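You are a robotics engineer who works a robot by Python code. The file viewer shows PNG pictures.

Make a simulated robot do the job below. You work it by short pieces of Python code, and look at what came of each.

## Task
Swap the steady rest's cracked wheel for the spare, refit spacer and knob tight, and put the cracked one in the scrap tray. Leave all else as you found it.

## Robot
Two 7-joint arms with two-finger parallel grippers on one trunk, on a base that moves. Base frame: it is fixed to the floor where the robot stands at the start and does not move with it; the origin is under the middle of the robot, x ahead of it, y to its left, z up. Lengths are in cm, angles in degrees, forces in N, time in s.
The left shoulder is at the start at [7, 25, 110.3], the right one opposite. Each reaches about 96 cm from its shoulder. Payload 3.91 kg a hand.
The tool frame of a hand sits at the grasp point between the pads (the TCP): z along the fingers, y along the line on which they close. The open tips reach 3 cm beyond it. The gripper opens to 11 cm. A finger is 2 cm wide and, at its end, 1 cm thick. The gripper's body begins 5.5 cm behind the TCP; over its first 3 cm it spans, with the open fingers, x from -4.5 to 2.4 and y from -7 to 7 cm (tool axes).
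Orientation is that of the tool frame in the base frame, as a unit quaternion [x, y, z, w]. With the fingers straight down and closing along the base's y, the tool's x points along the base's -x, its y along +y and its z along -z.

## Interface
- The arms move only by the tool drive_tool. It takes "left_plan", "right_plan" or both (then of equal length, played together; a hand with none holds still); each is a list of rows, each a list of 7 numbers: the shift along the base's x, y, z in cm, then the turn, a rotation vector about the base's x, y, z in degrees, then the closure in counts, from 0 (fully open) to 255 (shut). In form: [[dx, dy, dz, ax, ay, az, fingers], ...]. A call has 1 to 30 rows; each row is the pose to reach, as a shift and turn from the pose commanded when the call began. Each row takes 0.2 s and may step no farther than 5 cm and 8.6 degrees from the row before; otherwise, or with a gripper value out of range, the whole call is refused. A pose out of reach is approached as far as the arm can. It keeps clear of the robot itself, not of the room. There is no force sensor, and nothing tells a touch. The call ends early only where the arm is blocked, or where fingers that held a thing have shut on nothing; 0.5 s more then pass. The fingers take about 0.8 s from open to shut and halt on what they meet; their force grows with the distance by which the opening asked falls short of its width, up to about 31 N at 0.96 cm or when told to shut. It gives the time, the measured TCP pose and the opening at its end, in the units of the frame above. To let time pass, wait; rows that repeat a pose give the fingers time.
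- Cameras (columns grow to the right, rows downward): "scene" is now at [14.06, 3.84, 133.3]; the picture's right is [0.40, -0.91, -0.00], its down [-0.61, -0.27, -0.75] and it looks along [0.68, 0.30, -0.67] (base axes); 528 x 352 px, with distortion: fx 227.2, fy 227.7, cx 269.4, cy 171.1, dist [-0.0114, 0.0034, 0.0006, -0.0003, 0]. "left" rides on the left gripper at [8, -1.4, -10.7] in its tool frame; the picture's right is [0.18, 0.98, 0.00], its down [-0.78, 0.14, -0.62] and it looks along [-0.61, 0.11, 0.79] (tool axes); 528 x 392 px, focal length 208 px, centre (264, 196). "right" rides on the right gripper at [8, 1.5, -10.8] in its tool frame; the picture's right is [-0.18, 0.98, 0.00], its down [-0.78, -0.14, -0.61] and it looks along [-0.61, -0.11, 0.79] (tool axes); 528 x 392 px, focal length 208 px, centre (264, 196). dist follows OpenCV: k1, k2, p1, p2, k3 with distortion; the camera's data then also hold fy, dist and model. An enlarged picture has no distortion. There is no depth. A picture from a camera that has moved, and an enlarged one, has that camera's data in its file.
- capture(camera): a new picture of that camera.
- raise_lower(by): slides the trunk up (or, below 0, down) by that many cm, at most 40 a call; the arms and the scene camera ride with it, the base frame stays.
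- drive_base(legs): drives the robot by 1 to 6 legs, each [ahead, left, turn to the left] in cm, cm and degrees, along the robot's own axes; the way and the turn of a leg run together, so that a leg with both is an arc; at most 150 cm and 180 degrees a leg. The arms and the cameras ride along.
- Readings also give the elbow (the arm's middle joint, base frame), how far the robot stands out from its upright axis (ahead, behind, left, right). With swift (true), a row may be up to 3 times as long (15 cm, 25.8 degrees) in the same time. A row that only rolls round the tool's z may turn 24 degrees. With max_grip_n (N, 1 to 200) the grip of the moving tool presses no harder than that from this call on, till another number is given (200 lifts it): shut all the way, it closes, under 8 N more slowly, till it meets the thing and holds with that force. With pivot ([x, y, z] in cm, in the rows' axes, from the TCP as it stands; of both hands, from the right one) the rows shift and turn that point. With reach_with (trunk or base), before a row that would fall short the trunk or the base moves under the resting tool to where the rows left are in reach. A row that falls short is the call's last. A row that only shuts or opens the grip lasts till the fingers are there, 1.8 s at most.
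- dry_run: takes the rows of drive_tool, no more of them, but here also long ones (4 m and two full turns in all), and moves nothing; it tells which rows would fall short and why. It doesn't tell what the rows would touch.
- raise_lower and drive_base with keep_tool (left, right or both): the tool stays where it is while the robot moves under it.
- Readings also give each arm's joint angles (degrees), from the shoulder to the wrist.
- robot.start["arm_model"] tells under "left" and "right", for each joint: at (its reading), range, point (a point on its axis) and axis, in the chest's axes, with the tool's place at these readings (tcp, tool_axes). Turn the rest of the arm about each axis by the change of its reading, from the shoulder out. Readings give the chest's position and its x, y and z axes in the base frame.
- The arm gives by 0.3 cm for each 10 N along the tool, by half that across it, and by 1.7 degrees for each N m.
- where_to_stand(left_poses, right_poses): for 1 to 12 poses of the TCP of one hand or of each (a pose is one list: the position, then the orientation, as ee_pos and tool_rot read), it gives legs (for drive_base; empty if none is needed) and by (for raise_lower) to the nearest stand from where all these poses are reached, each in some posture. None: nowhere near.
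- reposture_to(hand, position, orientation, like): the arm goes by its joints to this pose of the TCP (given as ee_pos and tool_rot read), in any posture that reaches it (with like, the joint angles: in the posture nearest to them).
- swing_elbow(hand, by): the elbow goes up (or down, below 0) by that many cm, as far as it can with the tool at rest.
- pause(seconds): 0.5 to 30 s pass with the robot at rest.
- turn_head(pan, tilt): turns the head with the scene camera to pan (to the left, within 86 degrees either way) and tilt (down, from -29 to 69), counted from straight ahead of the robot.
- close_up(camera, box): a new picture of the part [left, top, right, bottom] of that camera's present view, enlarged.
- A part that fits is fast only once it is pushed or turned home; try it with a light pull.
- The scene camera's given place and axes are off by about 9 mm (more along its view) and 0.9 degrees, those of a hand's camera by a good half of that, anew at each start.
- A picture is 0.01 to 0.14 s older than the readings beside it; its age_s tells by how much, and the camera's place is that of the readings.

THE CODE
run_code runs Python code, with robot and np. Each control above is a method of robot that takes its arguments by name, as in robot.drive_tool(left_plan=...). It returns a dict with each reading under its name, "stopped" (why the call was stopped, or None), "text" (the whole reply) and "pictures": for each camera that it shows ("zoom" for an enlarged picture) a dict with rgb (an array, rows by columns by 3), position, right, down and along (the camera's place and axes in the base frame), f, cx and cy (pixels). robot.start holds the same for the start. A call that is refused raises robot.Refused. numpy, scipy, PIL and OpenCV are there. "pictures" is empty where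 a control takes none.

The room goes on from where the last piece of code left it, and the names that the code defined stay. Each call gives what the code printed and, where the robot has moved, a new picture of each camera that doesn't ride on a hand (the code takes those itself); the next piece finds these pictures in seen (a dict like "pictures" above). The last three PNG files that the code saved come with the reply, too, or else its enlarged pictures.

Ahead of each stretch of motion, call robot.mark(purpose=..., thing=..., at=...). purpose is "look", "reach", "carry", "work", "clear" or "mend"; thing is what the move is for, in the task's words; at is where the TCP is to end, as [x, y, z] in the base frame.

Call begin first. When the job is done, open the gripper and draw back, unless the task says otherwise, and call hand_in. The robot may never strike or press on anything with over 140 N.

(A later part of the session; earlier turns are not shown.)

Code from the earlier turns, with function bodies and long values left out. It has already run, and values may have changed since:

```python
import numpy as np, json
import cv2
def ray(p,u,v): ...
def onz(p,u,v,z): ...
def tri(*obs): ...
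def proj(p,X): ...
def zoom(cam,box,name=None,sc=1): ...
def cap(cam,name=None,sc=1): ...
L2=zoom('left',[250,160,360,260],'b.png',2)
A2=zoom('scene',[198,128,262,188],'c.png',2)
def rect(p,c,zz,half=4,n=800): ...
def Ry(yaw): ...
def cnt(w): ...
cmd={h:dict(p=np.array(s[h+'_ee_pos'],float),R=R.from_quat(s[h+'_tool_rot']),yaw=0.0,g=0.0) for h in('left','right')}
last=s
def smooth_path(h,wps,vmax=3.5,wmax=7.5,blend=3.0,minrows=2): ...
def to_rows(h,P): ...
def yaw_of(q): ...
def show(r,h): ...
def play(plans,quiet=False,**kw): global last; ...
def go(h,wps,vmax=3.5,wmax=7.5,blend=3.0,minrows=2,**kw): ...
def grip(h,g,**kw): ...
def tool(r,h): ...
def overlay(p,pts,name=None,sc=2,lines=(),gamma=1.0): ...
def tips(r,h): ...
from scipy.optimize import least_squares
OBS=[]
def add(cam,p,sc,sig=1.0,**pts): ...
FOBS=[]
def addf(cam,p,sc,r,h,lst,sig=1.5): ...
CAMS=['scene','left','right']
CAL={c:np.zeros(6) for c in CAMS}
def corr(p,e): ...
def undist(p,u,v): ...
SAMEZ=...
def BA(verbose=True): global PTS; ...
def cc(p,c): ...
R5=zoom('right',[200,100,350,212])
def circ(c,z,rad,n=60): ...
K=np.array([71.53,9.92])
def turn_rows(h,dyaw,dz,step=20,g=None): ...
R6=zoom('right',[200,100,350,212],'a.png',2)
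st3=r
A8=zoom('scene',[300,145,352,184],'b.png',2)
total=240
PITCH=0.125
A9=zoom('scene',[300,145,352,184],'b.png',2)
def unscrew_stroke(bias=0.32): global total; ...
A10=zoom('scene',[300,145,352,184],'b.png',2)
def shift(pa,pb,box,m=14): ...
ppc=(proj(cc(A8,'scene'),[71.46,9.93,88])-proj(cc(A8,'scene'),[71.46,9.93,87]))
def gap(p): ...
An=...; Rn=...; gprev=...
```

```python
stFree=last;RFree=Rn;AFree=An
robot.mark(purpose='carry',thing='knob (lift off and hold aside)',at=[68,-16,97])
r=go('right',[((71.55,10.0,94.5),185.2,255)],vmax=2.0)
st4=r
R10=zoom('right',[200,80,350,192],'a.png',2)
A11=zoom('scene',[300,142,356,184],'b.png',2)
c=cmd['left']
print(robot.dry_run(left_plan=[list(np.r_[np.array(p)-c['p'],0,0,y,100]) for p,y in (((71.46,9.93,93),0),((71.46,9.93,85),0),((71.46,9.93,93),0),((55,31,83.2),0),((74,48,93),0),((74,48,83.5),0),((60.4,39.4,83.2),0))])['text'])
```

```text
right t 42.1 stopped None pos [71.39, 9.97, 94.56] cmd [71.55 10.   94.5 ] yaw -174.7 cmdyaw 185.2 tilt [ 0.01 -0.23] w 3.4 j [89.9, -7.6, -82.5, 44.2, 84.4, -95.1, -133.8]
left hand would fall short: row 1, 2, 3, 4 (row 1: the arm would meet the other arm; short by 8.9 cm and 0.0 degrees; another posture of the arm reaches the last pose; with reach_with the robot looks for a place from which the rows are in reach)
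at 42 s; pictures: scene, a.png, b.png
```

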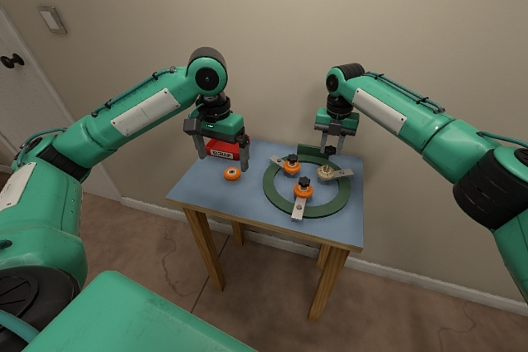

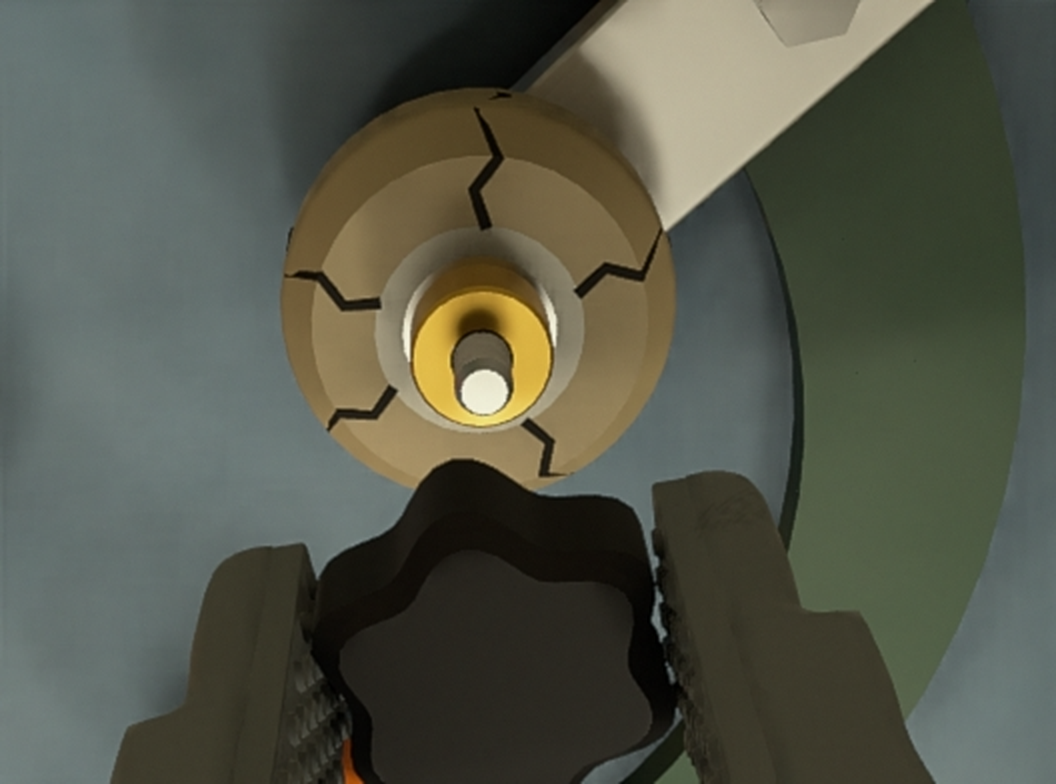

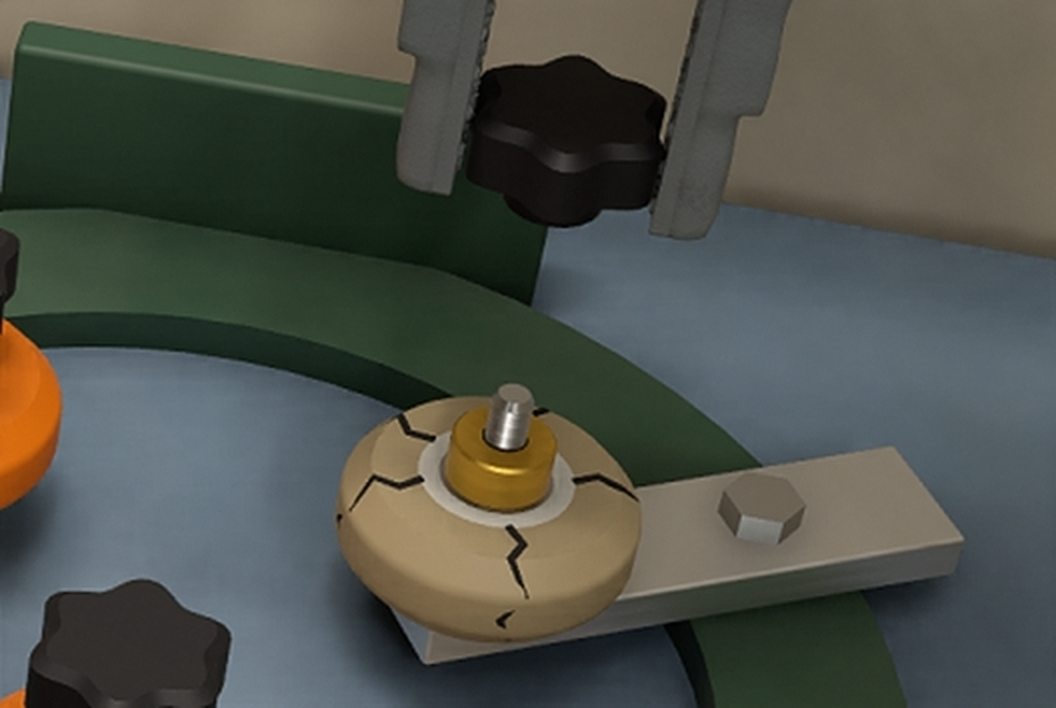

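```python
add('right',R10,2,stud=(485,392),c2i=(393,389),c2a=(375,415),c3i=(381,303),c3a=(344,305),c1i=(526,422),c1a=(550,441),c4i=(578,293),c4a=(607,269))
add('scene',A11,2,1.5,stud=(513,394),c1i=(510,526),c2i=(422,481),c3i=(435,438),c4i=(575,482),boltR=(763,497),armRn=(963,540))
add('right',R5,2,c2i=(492,281),c2a=(473,237),c2b=(501,197),c3i=(599,321),c3a=(622,282),c1i=(363,403),c1a=(321,415),boltR=(571,706))
add('right',R6,2,c1i=(399,311),c1a=(353,293),c2i=(584,311),c2a=(603,268))
add('right',RFree,2,c3i=(369,325),c3a=(326,328),c4i=(611,315),c4a=(648,285))
addf('right',R6,2,stFree,'right',[(1,-1,305,403),(1,1,653,343)])
BA()
robot.mark(purpose='carry',thing='knob (hold it aside)',at=[69,-13,96])
r=go('right',[((69,-13,96),185.2,255)])
SX=PTS['stud'][:2].copy()
robot.mark(purpose='reach',thing='spacer',at=[*map(float,SX),87.5])
r=go('left',[((*SX,95),5,cnt(4.2)),((*SX,91.0),5,cnt(3.8))])
st5=r
L3=zoom('left',[180,80,330,192])
overlay(cc(L3,'left'),tips(r,'left')+[PTS['stud']],'a.png',gamma=.8)
A12=zoom('scene',[300,142,356,184])
overlay(cc(A12,'scene'),tips(r,'left')+[PTS['stud']],'b.png',gamma=.8)
R11=cap('right','c.png',2)
```

```text
{'scene': array([-0.82,  0.3 , -0.73,  0.02, -0.05,  0.06]), 'left': array([ 0.52, -0.41, -0.25,  0.41,  0.12, -0.14]), 'right': array([-0.62,  0.07,  0.6 , -0.58,  0.53,  0.22])} [0.96 0.09 2.99]
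armN1 [51.03 14.63 81.92] [0.08 0.07 0.09]
armN2 [51.51 11.71 81.93] [0.08 0.07 0.1 ]
armRf [78.58  3.03 81.91] [0.05 0.04 0.08]
armRin [69.31 10.33 81.01] [0.06 0.06 0.08]
armRn [76.22  1.26 81.92] [0.05 0.04 0.08]
boltL [72.35 26.98 82.55] [0.13 0.07 0.09]
boltN [54.89 13.72 82.55] [0.08 0.07 0.08]
boltR [75.12  5.16 82.56] [0.03 0.02 0.07]
c1a [69.7   9.04 84.4 ] [0.02 0.02 0.06]
c1b [69.19  9.17 84.4 ] [0.03 0.02 0.07]
c1i [70.07  9.4  84.42] [0.02 0.02 0.06]
c2a [70.36 11.61 84.4 ] [0.02 0.02 0.07]
c2b [70.44 12.13 84.42] [0.02 0.03 0.09]
c2i [70.75 11.28 84.41] [0.02 0.01 0.06]
c2t [69.92 12.4  83.85] [0.03 0.03 0.09]
c3a [72.   11.85 84.43] [0.02 0.02 0.06]
c3i [71.99 11.35 84.42] [0.01 0.02 0.06]
c4a [72.17  8.15 84.37] [0.02 0.02 0.07]
c4i [71.87  8.57 84.41] [0.02 0.02 0.06]
knob [71.41 10.   87.5 ] [0.03 0.03 0.08]
lab1 [68.07 43.57 83.24] [0.46 0.25 0.43]
lab2 [68.02 43.55 80.82] [0.46 0.26 0.46]
spare [60.45 39.37 82.13] [0.23 0.13 0.28]
stud [71.42  9.96 86.47] [0.03 0.03 0.08]
tabNL [43.38 53.71 80.07] [0.15 0.23 0.22]
tabNR [50.83 -5.4  80.07] [0.15 0.18 0.22]
big [('scene', 'knob', array([-1.7, -0.1])), ('right', 'c3i', array([-1.5,  0.1])), ('right', 'c4i', array([ 1.6, -0.6]))]
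fing [  1.3  -0.9   1.1  -2.4  -0.2   1.1  -1.4   0.5  -0.2  -0.    0.1  -0.1   0.1   0.5   0.   -0.4   0.3  -0.2   0.   -0.    0.8   0.1   1.5   0.
  -0.8   0.5  -0.6   0.3  -0.5  -0.   -0.2   0.  131.5  37.1 -90.2  98.6]
right t 44.3 stopped None pos [68.92, -12.97, 96.39] cmd [ 69. -13.  96.] yaw -174.7 cmdyaw 185.2 tilt [-0.11 -0.12] w 3.4 j [89.2, 25.4, -81.0, 77.0, 87.2, -98.2, -133.9]
left t 48.1 stopped None pos [71.28, 9.72, 90.81] cmd [71.42  9.96 91.  ] yaw 4.9 cmdyaw 5.0 tilt [ 0.46 -0.09] w 3.91 j [83.4, 19.5, -78.8, 70.0, 80.6, -95.8, 54.1]
at 48 s; pictures: scene, a.png, b.png, c.png
```

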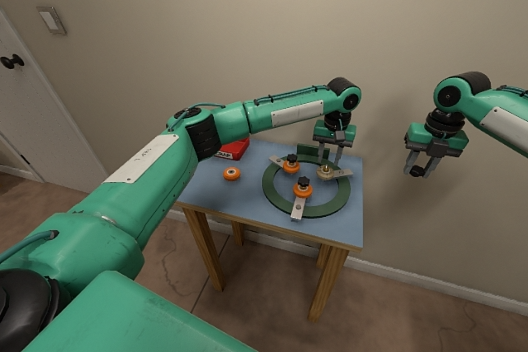

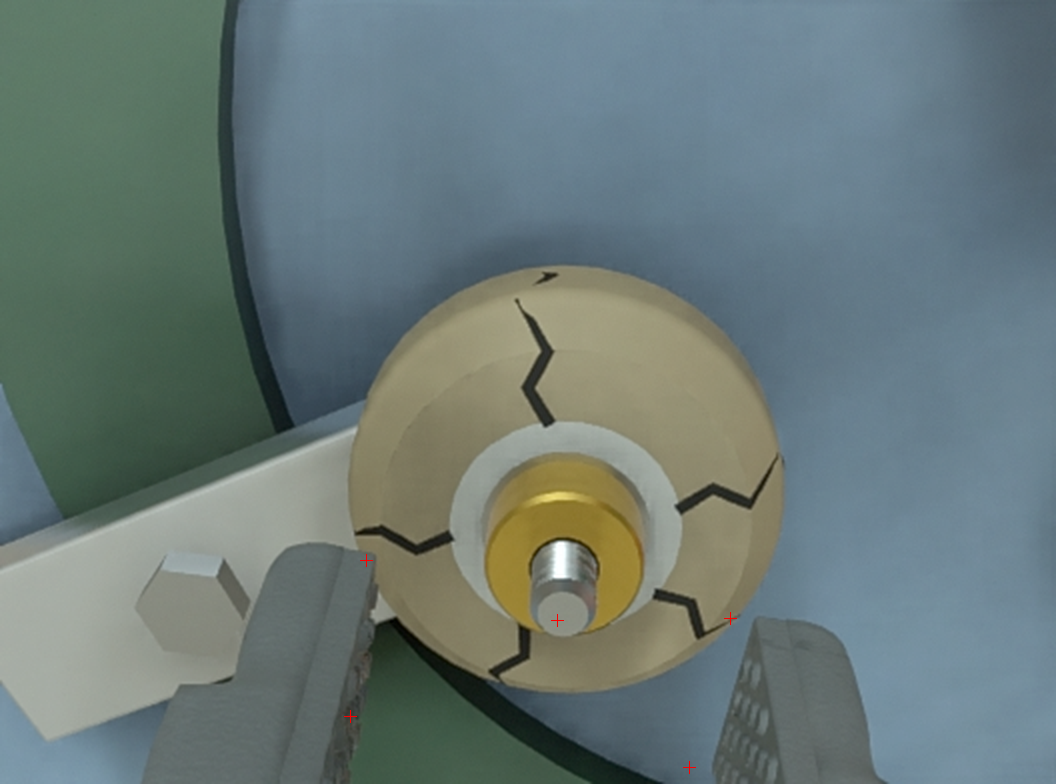

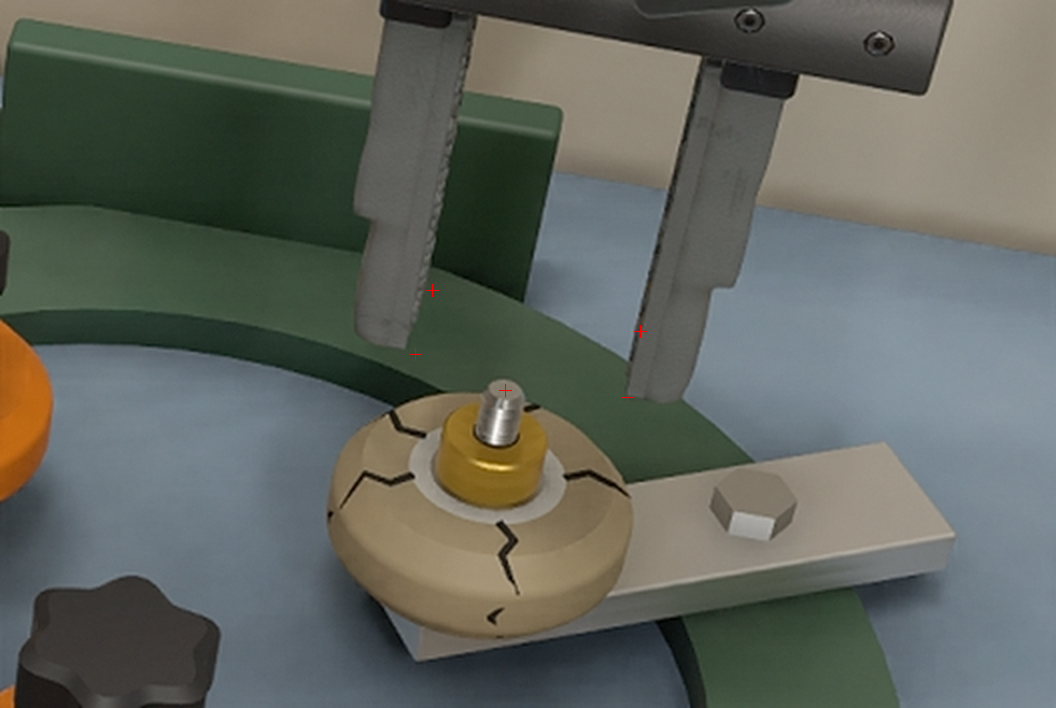

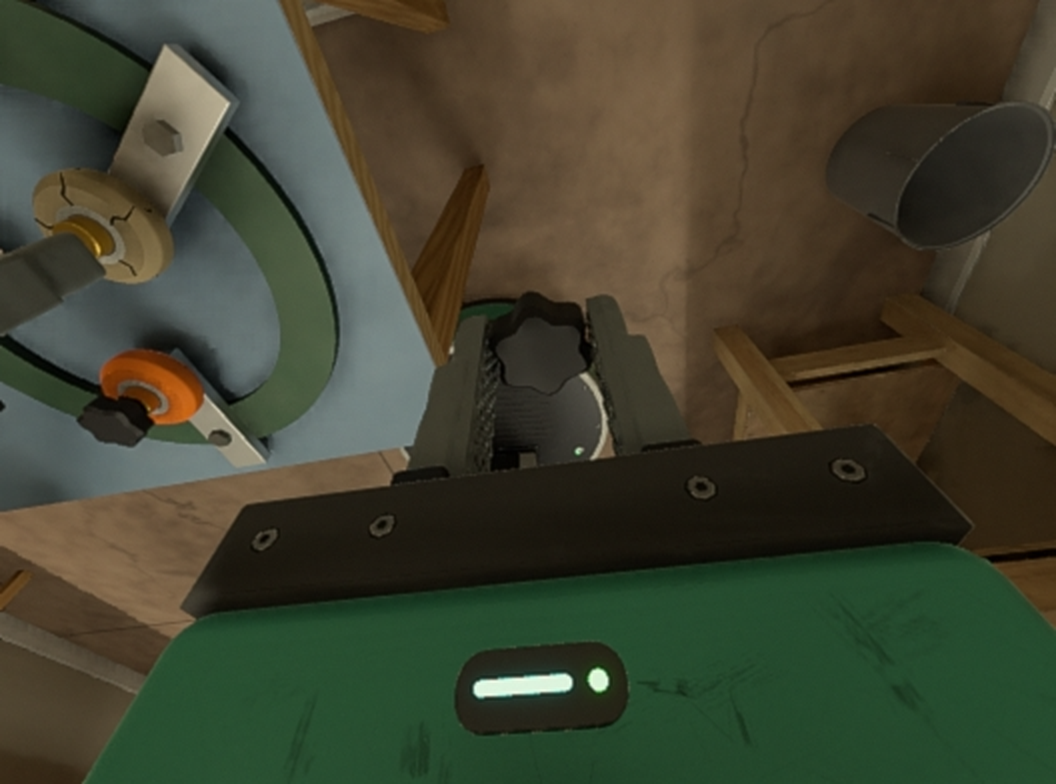

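```python
FOBS[:]=FOBS[:-2]
addf('right',RFree,2,stFree,'right',[(1,-1,305,403),(1,1,653,343)])
addf('left',L3,2,st5,'left',[(1,-1,375,553),(1,1,756,617),(-1,1,713,764)])
addf('scene',A12,2,st5,'left',[(1,1,406,349),(1,-1,628,398)],2.5)
add('left',L3,2,stud=(563,613),c1i=(550,425),c1a=(529,388),c1b=(548,351),c2i=(678,510),c2a=(714,490),c2b=(750,502),c3i=(655,594),c3a=(692,600),c4i=(452,537),c4a=(418,548),boltR=(191,616),armRf=(47,741))
add('scene',A12,2,1.5,stud=(504,391),c1i=(501,523),c2i=(413,477),c3i=(426,434),c4i=(566,478),boltR=(755,494),armRn=(954,537))
def BA(verbose=True):
    global PTS,FP
    names=sorted({o[2] for o in OBS})
    X0=[tri(*[(o[1],o[3],o[4]) for o in OBS if o[2]==n])[0] for n in names]
    UV=[undist(o[1],o[3],o[4]) for o in OBS]
    key=lambda p:tuple(np.round(p['position'],2))
    keys=sorted({key(o[1]) for o in OBS});nk=len(keys);ki={k:i for i,k in enumerate(keys)}
    n0=21+3*nk
    pics={id(o[1]):(o[0],o[1]) for o in OBS+FOBS}
    def f(x):
        E={c:x[6*i:6*i+6] for i,c in enumerate(CAMS)};fp=x[18:21];D=x[21:n0].reshape(-1,3);P=dict(zip(names,x[n0:].reshape(-1,3)))
        CP={k:corr(p,E[c]) for k,(c,p) in pics.items()}
        res=[]
        for (c,p,n,u,v,sg),uv in zip(OBS,UV): res+=list((proj(CP[id(p)],P[n]+D[ki[key(p)]])-uv)/sg)
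        for c,p,r,h,sx,sy,u,v,sg in FOBS:
            T,Q=tool(r,h);X=T+Q.apply([sx*fp[0],sy*(r[h+'_width']/2+fp[1]),fp[2]])
            res+=list((proj(CP[id(p)],X)-(u,v))/sg)
        for c in CAMS:
            k=1 if c=='scene' else .6
            res+=list(E[c][:3]/(.6*k))+list(E[c][3:]/(.6*k))
        res+=[(fp[0]-1)/.1,fp[1]/.1,(fp[2]-3)/.05]+list(D.ravel()/.06)
        res+=[(P[a][2]-P[b][2])/.04 for a,b in SAMEZ]
        return np.array(res)
    sol=least_squares(f,np.r_[np.zeros(18),1,0,3,np.zeros(3*nk),np.ravel(X0)],loss='soft_l1')
    x=sol.x
    for i,c in enumerate(CAMS): CAL[c]=x[6*i:6*i+6]
    PTS=dict(zip(names,x[n0:].reshape(-1,3)));FP=x[18:21]
    if verbose:
        print(CAL,x[18:21]);rr=f(x)
        for k in keys: print([float(a) for a in k],x[21:n0].reshape(-1,3)[ki[k]])
        for n in ('stud','c1i','knob','armRn','spare','tabNR','lab1'): print(n,PTS[n])
        print('big',[(o[0],o[2],rr[2*i:2*i+2].round(1)) for i,o in enumerate(OBS) if np.abs(rr[2*i:2*i+2]).max()>1.5])
        print('fing',rr[2*len(OBS):2*len(OBS)+2*len(FOBS)].round(1))
BA()
print('stud by left',onz(cc(L3,'left'),563/2,613/2,PTS['stud'][2]))
sx=onz(cc(L3,'left'),563/2,613/2,PTS['stud'][2])
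zw=PTS['c1i'][2]
overlay(cc(L3,'left'),tips(st5,'left'),'a.png',gamma=.8,lines=[circ(sx,zw,1.5),circ(sx,zw,1.0),circ(sx,zw+1,1.0),circ(sx,zw+1,.42)])
```

```text
{'scene': array([-0.9 ,  0.29, -0.72, -0.  ,  0.  ,  0.12]), 'left': array([ 0.44, -0.4 , -0.2 ,  0.44,  0.28, -0.04]), 'right': array([-0.57,  0.12,  0.63, -0.33,  0.39,  0.3 ])} [0.96 0.09 2.99]
[14.06, 3.84, 133.3] [0.   0.03 0.01]
[14.11, 4.03, 133.47] [-0.   -0.01 -0.  ]
[14.12, 4.02, 133.37] [ 0.02 -0.    0.02]
[14.21, 3.75, 133.41] [-0.01 -0.01 -0.01]
[40.43, 30.91, 111.26] [ 0.01  0.01 -0.  ]
[52.14, -19.27, 107.62] [ 0.02 -0.03  0.  ]
[63.4, 7.69, 101.49] [-0.07  0.02  0.  ]
[63.74, 12.88, 99.4] [ 0.01  0.01 -0.  ]
[67.93, 17.4, 99.36] [ 0.04 -0.01 -0.02]
[68.94, 16.85, 104.8] [-0.    0.02 -0.03]
[79.44, 9.32, 105.31] [-0.01 -0.03  0.  ]
[79.58, 9.42, 100.42] [-0.04  0.02  0.02]
stud [71.43  9.97 86.42]
c1i [70.07  9.41 84.35]
knob [71.44  9.98 87.42]
armRn [76.2   1.25 81.85]
spare [60.5  39.39 82.05]
tabNR [50.75 -5.37 80.04]
lab1 [68.19 43.63 83.11]
big []
fing [ 0.1 -0.2  0.2 -1.2 -0.7  0.5 -1.6  0.8  0.4 -0.8  0.6 -0.1  2.2 -0.5  1.8 -0.9 -0.7  0.2 -0.7  0.7  0.2 -0.1  1.1  0.4 -0.7  0.  -0.3 -0.2 -0.2
  0.1  0.1  0.1  1.9 -0.6  2.6 -0.2 -4.9  2.6 -4.9  1.5 -3.9  0.3  1.1  0.3  1.1 -0.6]
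stud by left [71.36  9.98 86.42]
at 48 s; pictures: a.png
```

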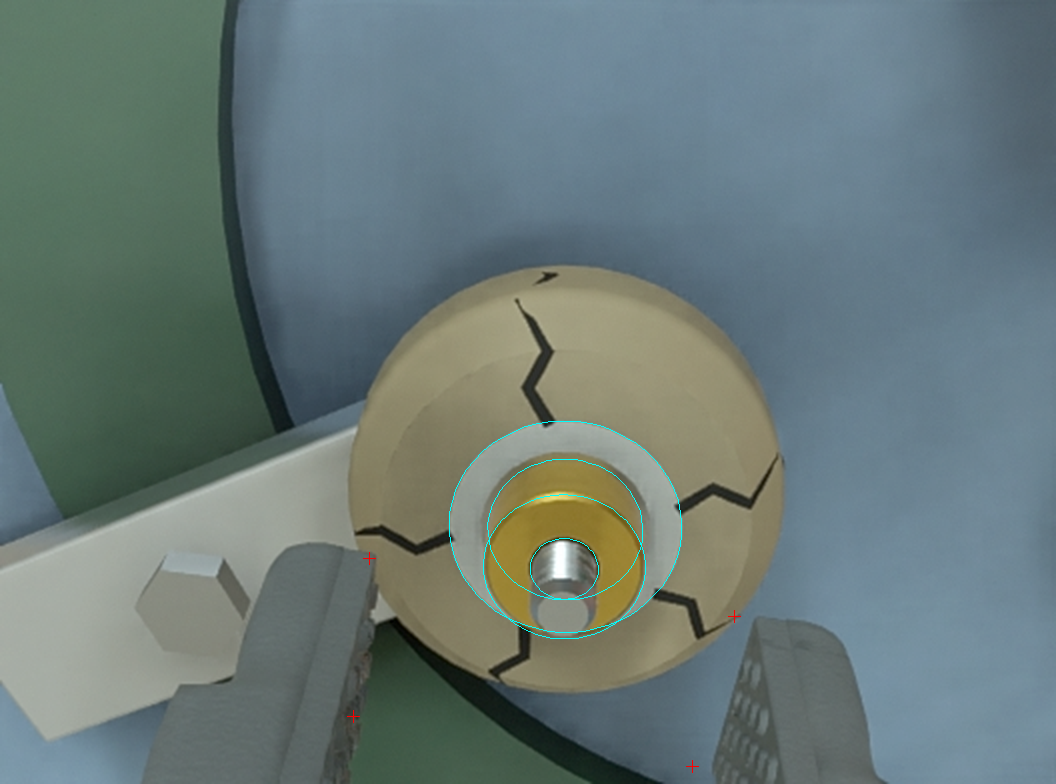

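```python
r=go('left',[((71.48,10.0,87.7),5,cnt(3.0))],vmax=1.8)
st6=r
LB=[180,100,330,212]
L4=zoom('left',LB)
overlay(cc(L4,'left'),tips(st6,'left'),'a.png',gamma=.8,lines=[circ(sx,zw,1.5),circ(sx,zw+1,1.0),circ(sx,86.42,.31)])
A13=zoom('scene',[300,145,352,184])
overlay(cc(A13,'scene'),tips(r,'left')+[PTS['stud']],'b.png',gamma=.8)
```

```text
left t 49.3 stopped None pos [71.33, 9.68, 87.97] cmd [71.48 10.   87.7 ] yaw 4.8 cmdyaw 5.0 tilt [0.22 0.12] w 3.11 j [81.1, 19.3, -79.3, 69.3, 79.0, -93.9, 53.6]
at 49 s; pictures: scene, a.png, b.png
```

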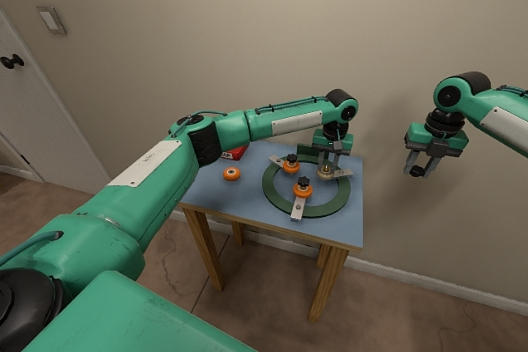

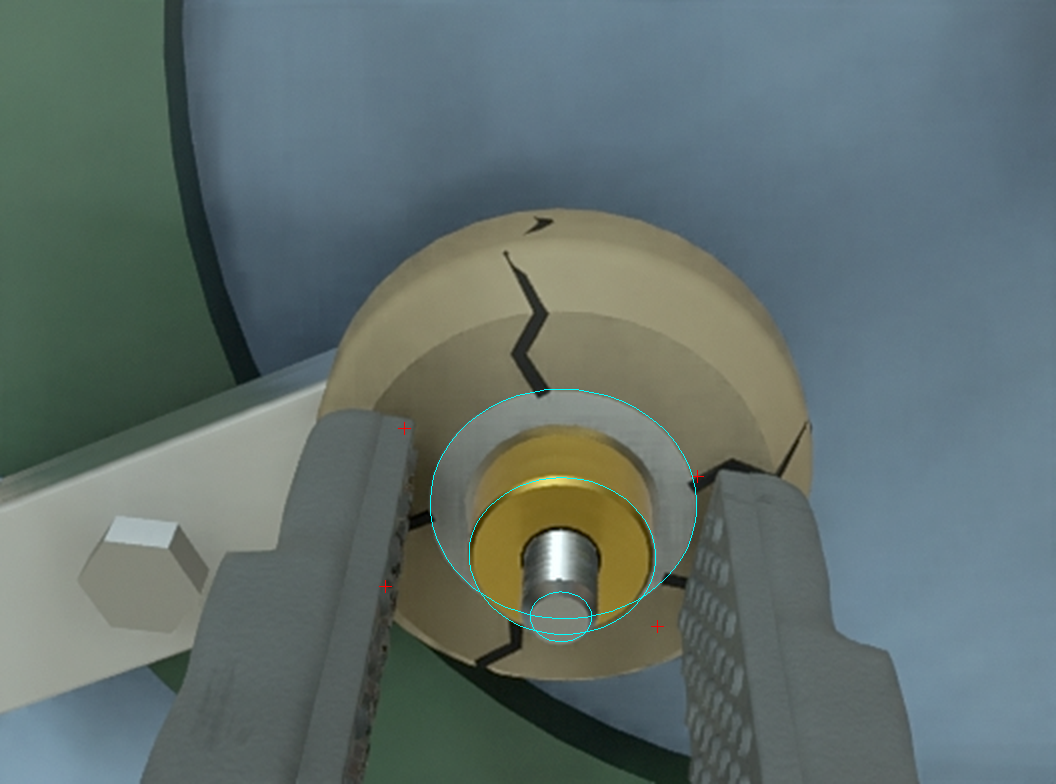

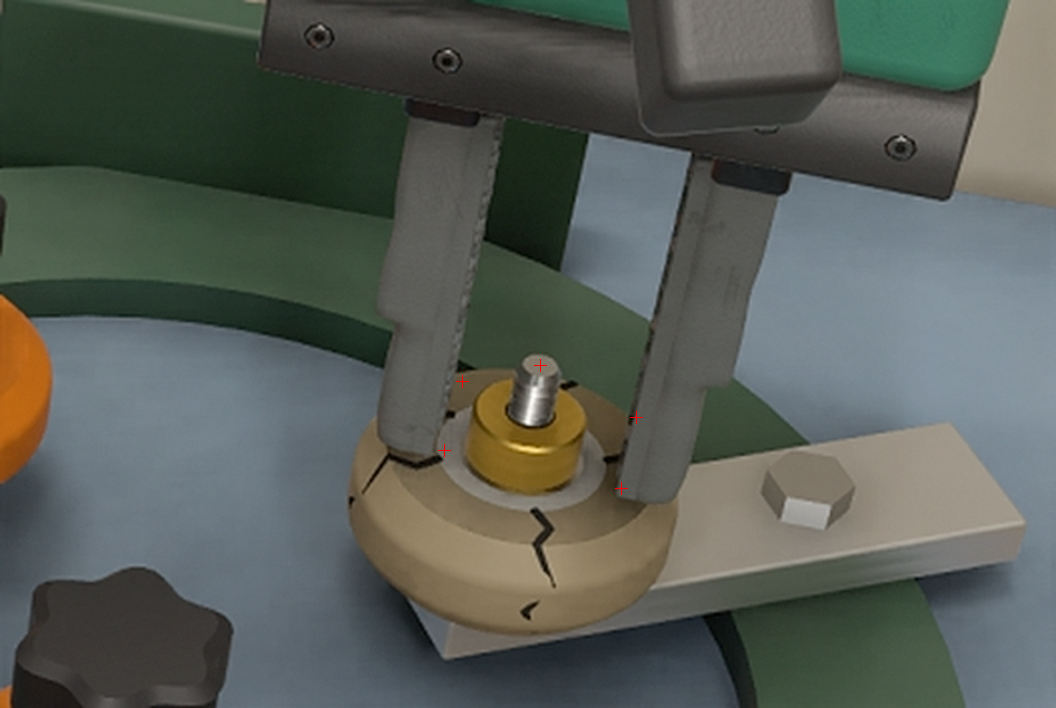

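```python
r=play({'left':[np.r_[71.53,10.14,87.33,5,cnt(3.0)],np.r_[71.53,10.14,87.33,5,255]]},max_grip_n=20)
st7=r
L5=zoom('left',LB)
overlay(cc(L5,'left'),tips(r,'left'),'a.png',gamma=.8,lines=[circ(sx,zw,1.5),circ(sx,zw+1,1.0),circ(sx,86.42,.31)])
A14=zoom('scene',[300,145,352,184])
overlay(cc(A14,'scene'),tips(r,'left')+[PTS['stud']],'b.png',gamma=.8)
A15=zoom('scene',[165,125,315,225])
overlay(cc(A15,'scene'),[(60.5,39.39,82.05)],'c.png',lines=[circ((63,32.5),80,1),circ((55,31),80,1),circ((67.45,15.29),80.9,14.4)])
```

```text
left t 50.2 stopped None pos [71.45, 10.11, 87.58] cmd [71.53 10.14 87.33] yaw 5.2 cmdyaw 5.0 tilt [-0.11 -0.12] w 1.89 j [80.8, 19.3, -79.3, 69.0, 78.9, -93.7, 53.7]
at 50 s; pictures: scene, a.png, b.png, c.png
```

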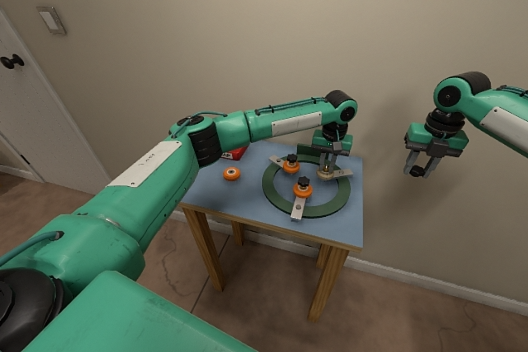

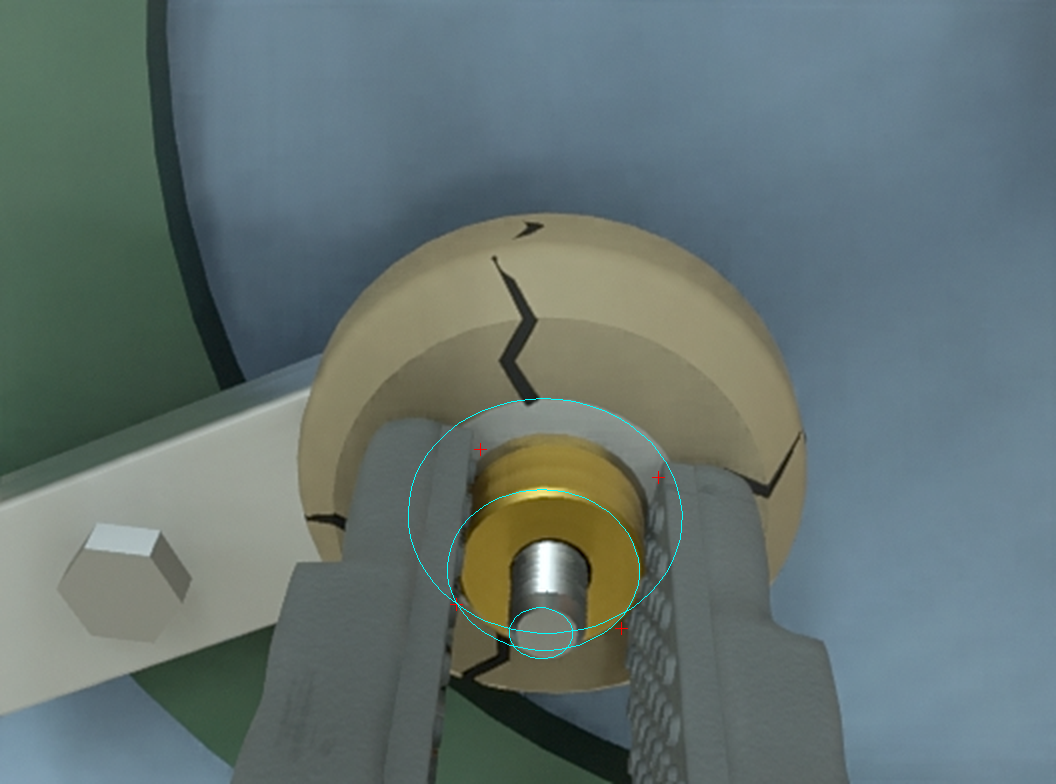

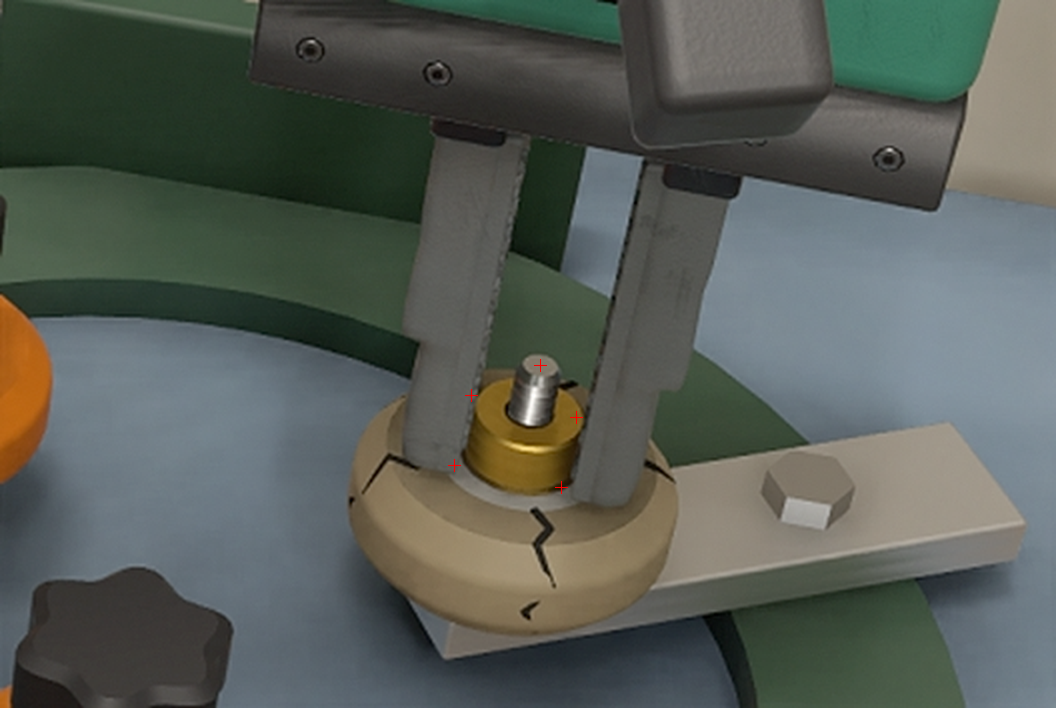

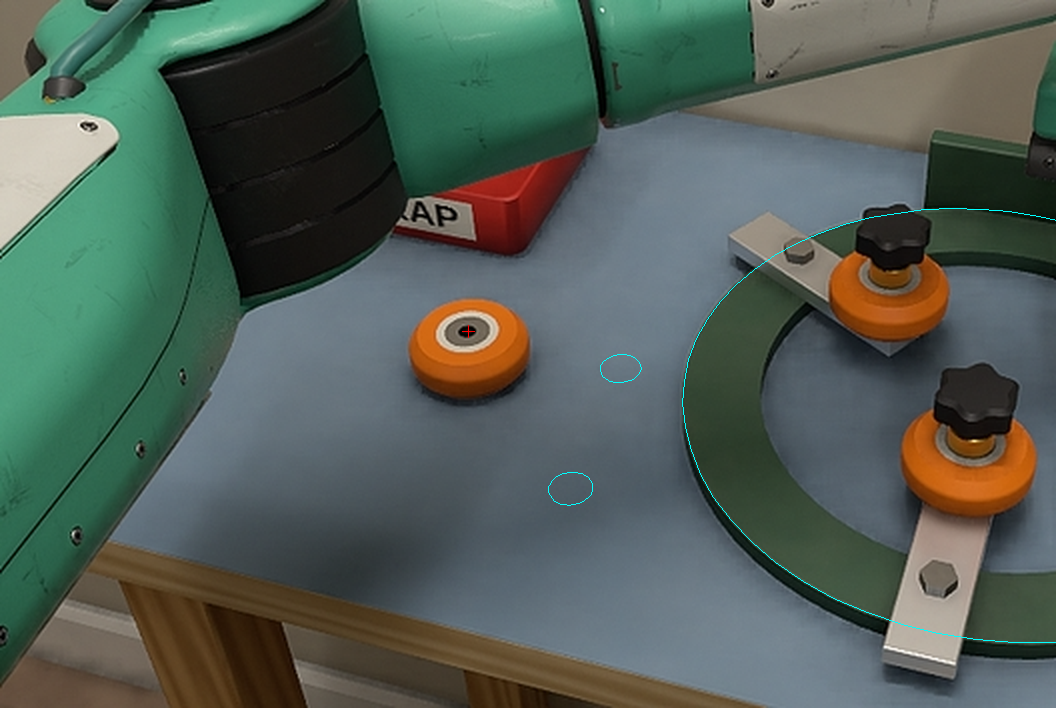

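```python
def dry(h,P):
    rows=to_rows(h,P[:30]);t=robot.dry_run(**{h+'_plan':rows})['text'];print(len(P),t);return 'every row' in t
PK=np.array([56.5,30.5])
c=cmd['left']
P=smooth_path('left',[((71.5,10.08,90.2),5,255),((71.5,10.08,94),5,255),((*PK,93),5,255),((*PK,84.6),5,255)],vmax=2.8,blend=2.5)
print(P)
if dry('left',P):
    robot.mark(purpose='carry',thing='spacer (park on the table)',at=[56.5,30.5,83.2])
    r=play({'left':P});st8=r
    L6=zoom('left',LB,'a.png',2)
    L7=cap('left','b.png',2)
    A16=zoom('scene',[215,160,285,215],'c.png',2)
```

```text
[[ 71.52  10.12  88.42   5.   255.  ]
 [ 71.5   10.09  90.6    5.   255.  ]
 [ 71.29  10.37  93.24   5.   255.  ]
 [ 69.78  12.42  93.89   5.   255.  ]
 [ 68.17  14.61  93.78   5.   255.  ]
 [ 66.56  16.8   93.67   5.   255.  ]
 [ 64.95  18.99  93.56   5.   255.  ]
 [ 63.34  21.19  93.46   5.   255.  ]
 [ 61.73  23.38  93.35   5.   255.  ]
 [ 60.12  25.57  93.24   5.   255.  ]
 [ 58.51  27.77  93.13   5.   255.  ]
 [ 56.97  29.86  92.55   5.   255.  ]
 [ 56.5   30.5   90.05   5.   255.  ]
 [ 56.5   30.5   87.32   5.   255.  ]
 [ 56.5   30.5   85.51   5.   255.  ]
 [ 56.5   30.5   84.6    5.   255.  ]]
16 every row is in reach
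left t 54.5 stopped None pos [56.34, 30.47, 84.67] cmd [56.5 30.5 84.6] yaw 5.0 cmdyaw 5.0 tilt [-0.01  0.11] w 1.89 j [73.5, 55.8, -78.3, 106.0, 80.4, -90.4, 54.3]
at 55 s; pictures: scene, a.png, b.png, c.png
```

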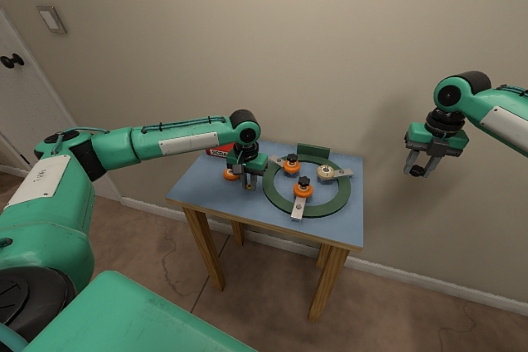

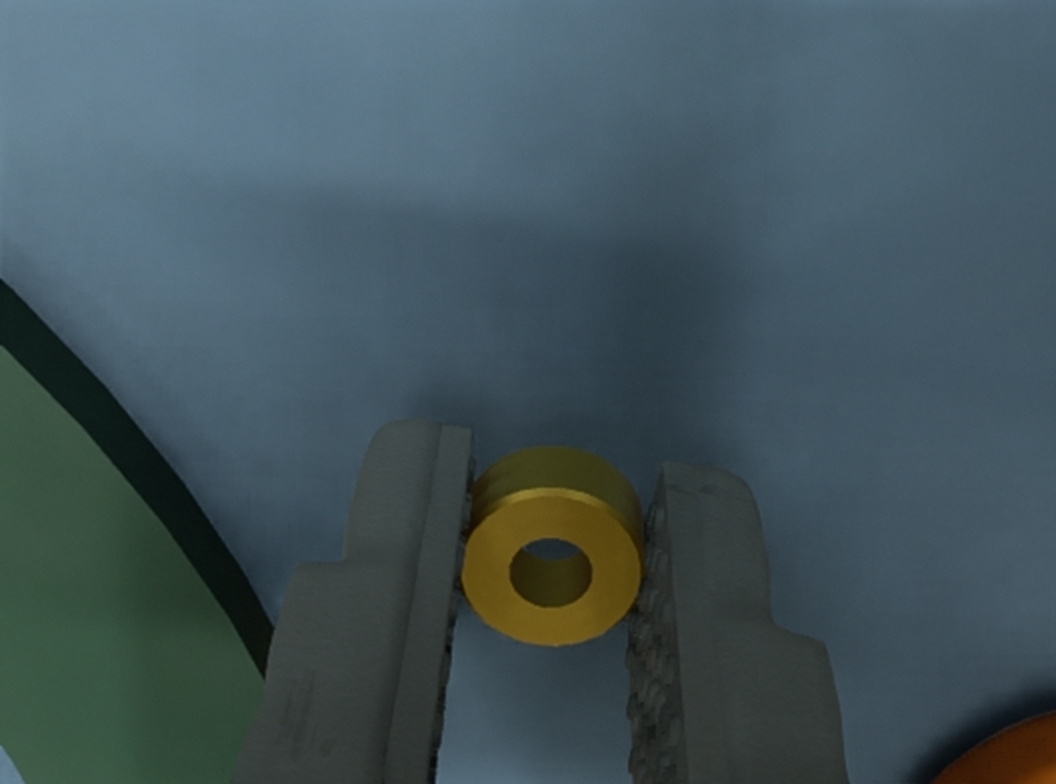

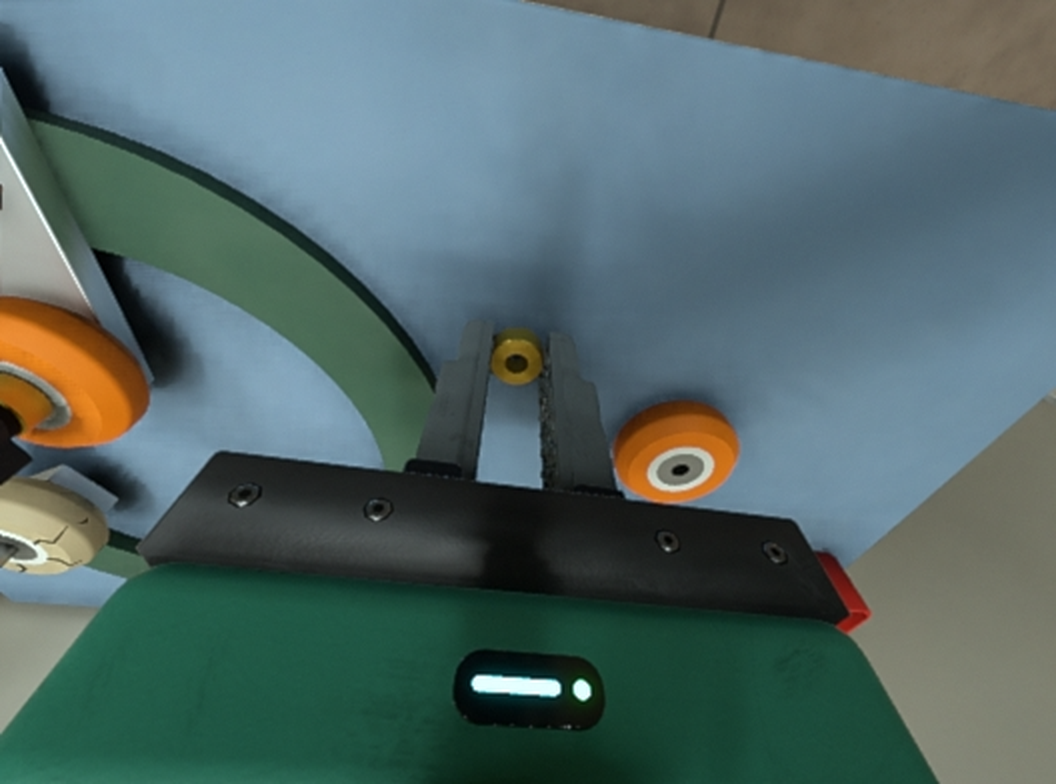

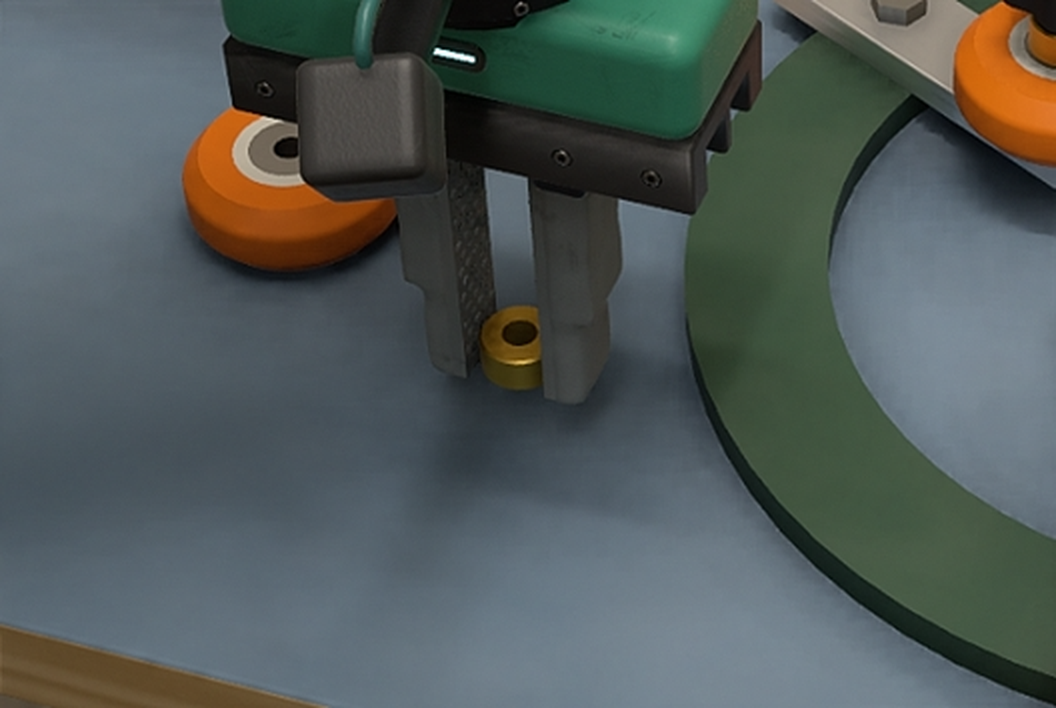

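```python
L8=zoom('left',[295,192,383,258],'a.png',2)
print('spare',tri((cc(L7,'left'),681/2,470.5/2),(cc(L2,'left'),196.3,128.5),(cc(A2,'scene'),273.5,256)))
for zt in (79.6,79.8,80,80.2):
    a=onz(cc(L7,'left'),1056/2,107/2,zt);b_=onz(cc(L7,'left'),712/2,39/2,zt)
    p=onz(cc(A16,'scene'),0,624/2,zt);q=onz(cc(A16,'scene'),333/2,708/2,zt)
    n=np.cross(q-p,[0,0,1]);n/=np.linalg.norm(n)
    print(zt,(a-p)@n,(b_-p)@n)
CC=np.mean([PTS[k] for k in('boltR','boltL','boltN')],0);print(CC)
L9=zoom('left',[10,40,230,204])
overlay(cc(L9,'left'),[],'b.png',lines=[circ(CC,80.95,14.4,200),circ(CC,79.95,14.4,200)],gamma=.6)
A17=zoom('scene',[306,155,346,185],'c.png',2)
```

```text
spare (array([60.35, 39.38, 82.13]), array([0.14, 0.09, 0.06]))
79.6 0.4976331758706245 0.39076251272164
79.8 0.341418021365161 0.23591294536007762
80 0.1852028668596647 0.08106337799851275
80.2 0.028987712354168405 -0.07378618936304603
[67.47 15.29 82.48]
at 55 s; pictures: a.png, b.png, c.png
```

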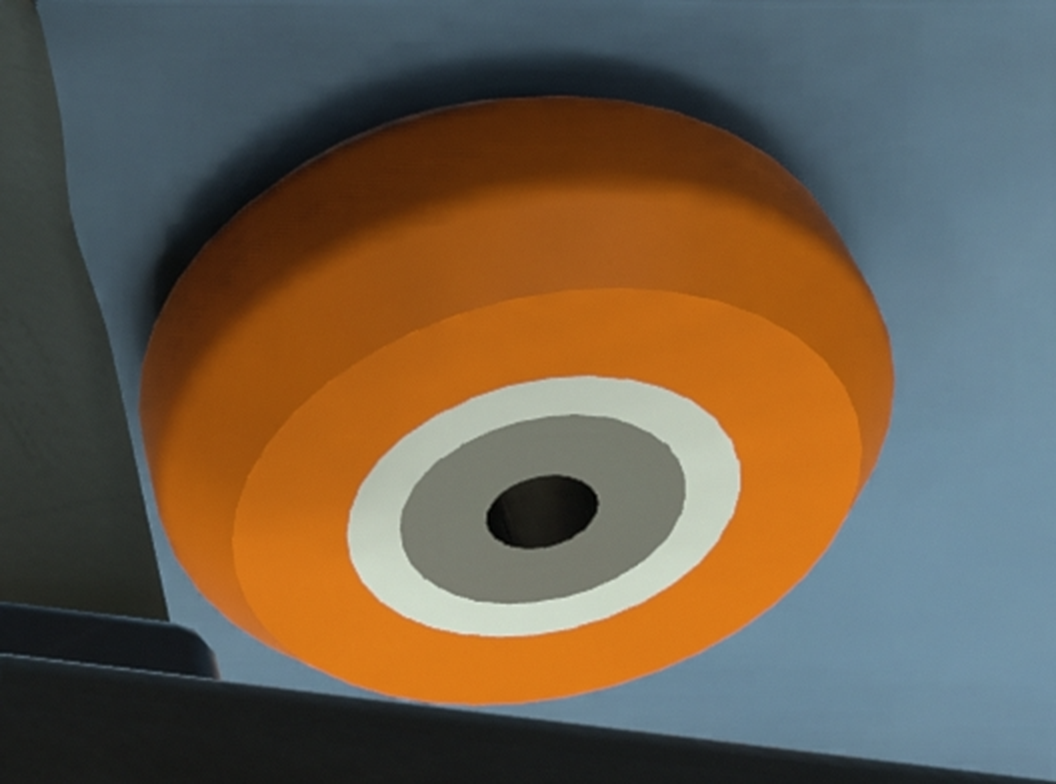

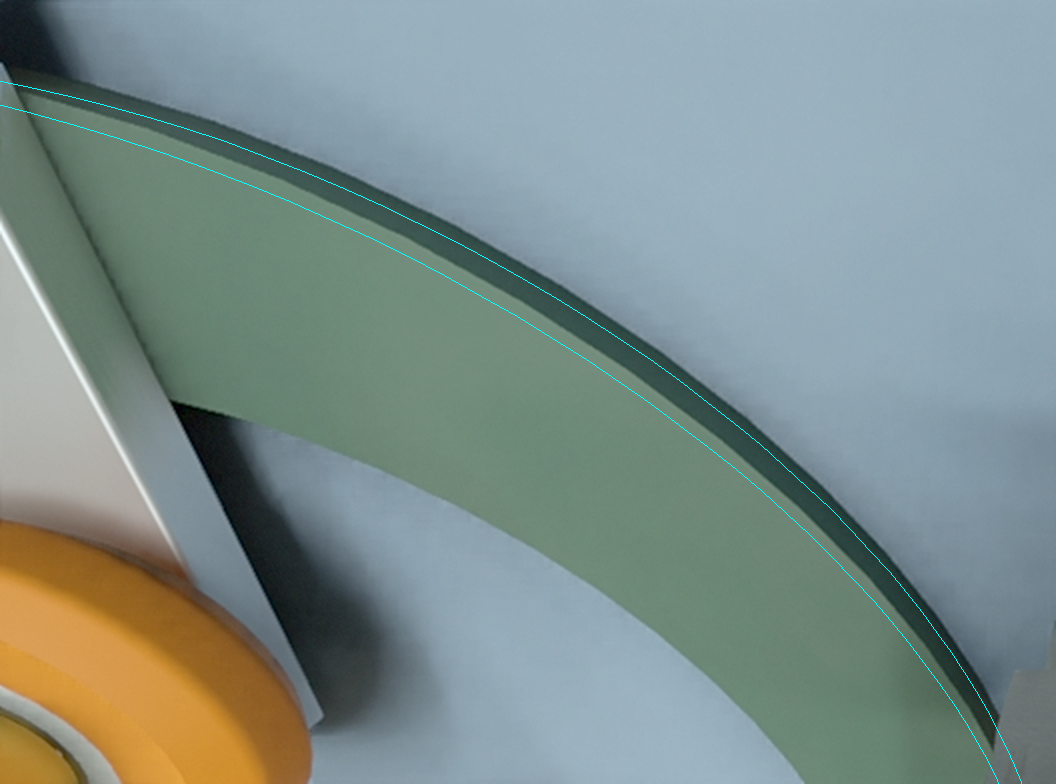

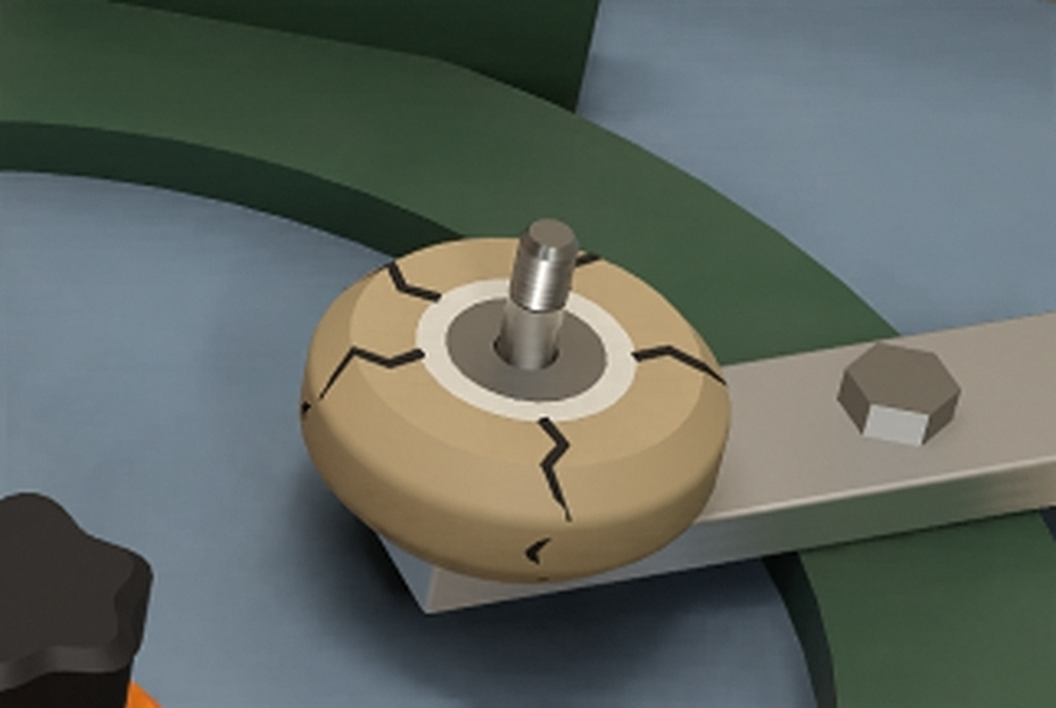

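```python
r=go('left',[((*PK,82.95),5,255)],vmax=1.0)
st9=r;L10=zoom('left',LB,'a.png',2)
robot.mark(purpose='clear',thing='spacer',at=[56.5,30.5,93])
r=grip('left',cnt(3.4));st10=r
L11=zoom('left',LB,'b.png',2)
A18=zoom('scene',[225,168,275,205],'c.png',2)
```

```text
left t 55.6 stopped None pos [56.36, 30.36, 83.01] cmd [56.5  30.5  82.95] yaw 5.2 cmdyaw 5.0 tilt [0.11 0.01] w 1.89 j [72.1, 55.4, -78.8, 105.3, 79.2, -89.0, 54.2]
left t 56.2 stopped None pos [56.37, 30.36, 82.99] cmd [56.5  30.5  82.95] yaw 5.0 cmdyaw 5.0 tilt [-0.11 -0.12] w 3.37 j [72.1, 55.4, -78.8, 105.3, 79.2, -89.0, 54.1]
at 56 s; pictures: scene, a.png, b.png, c.png
```

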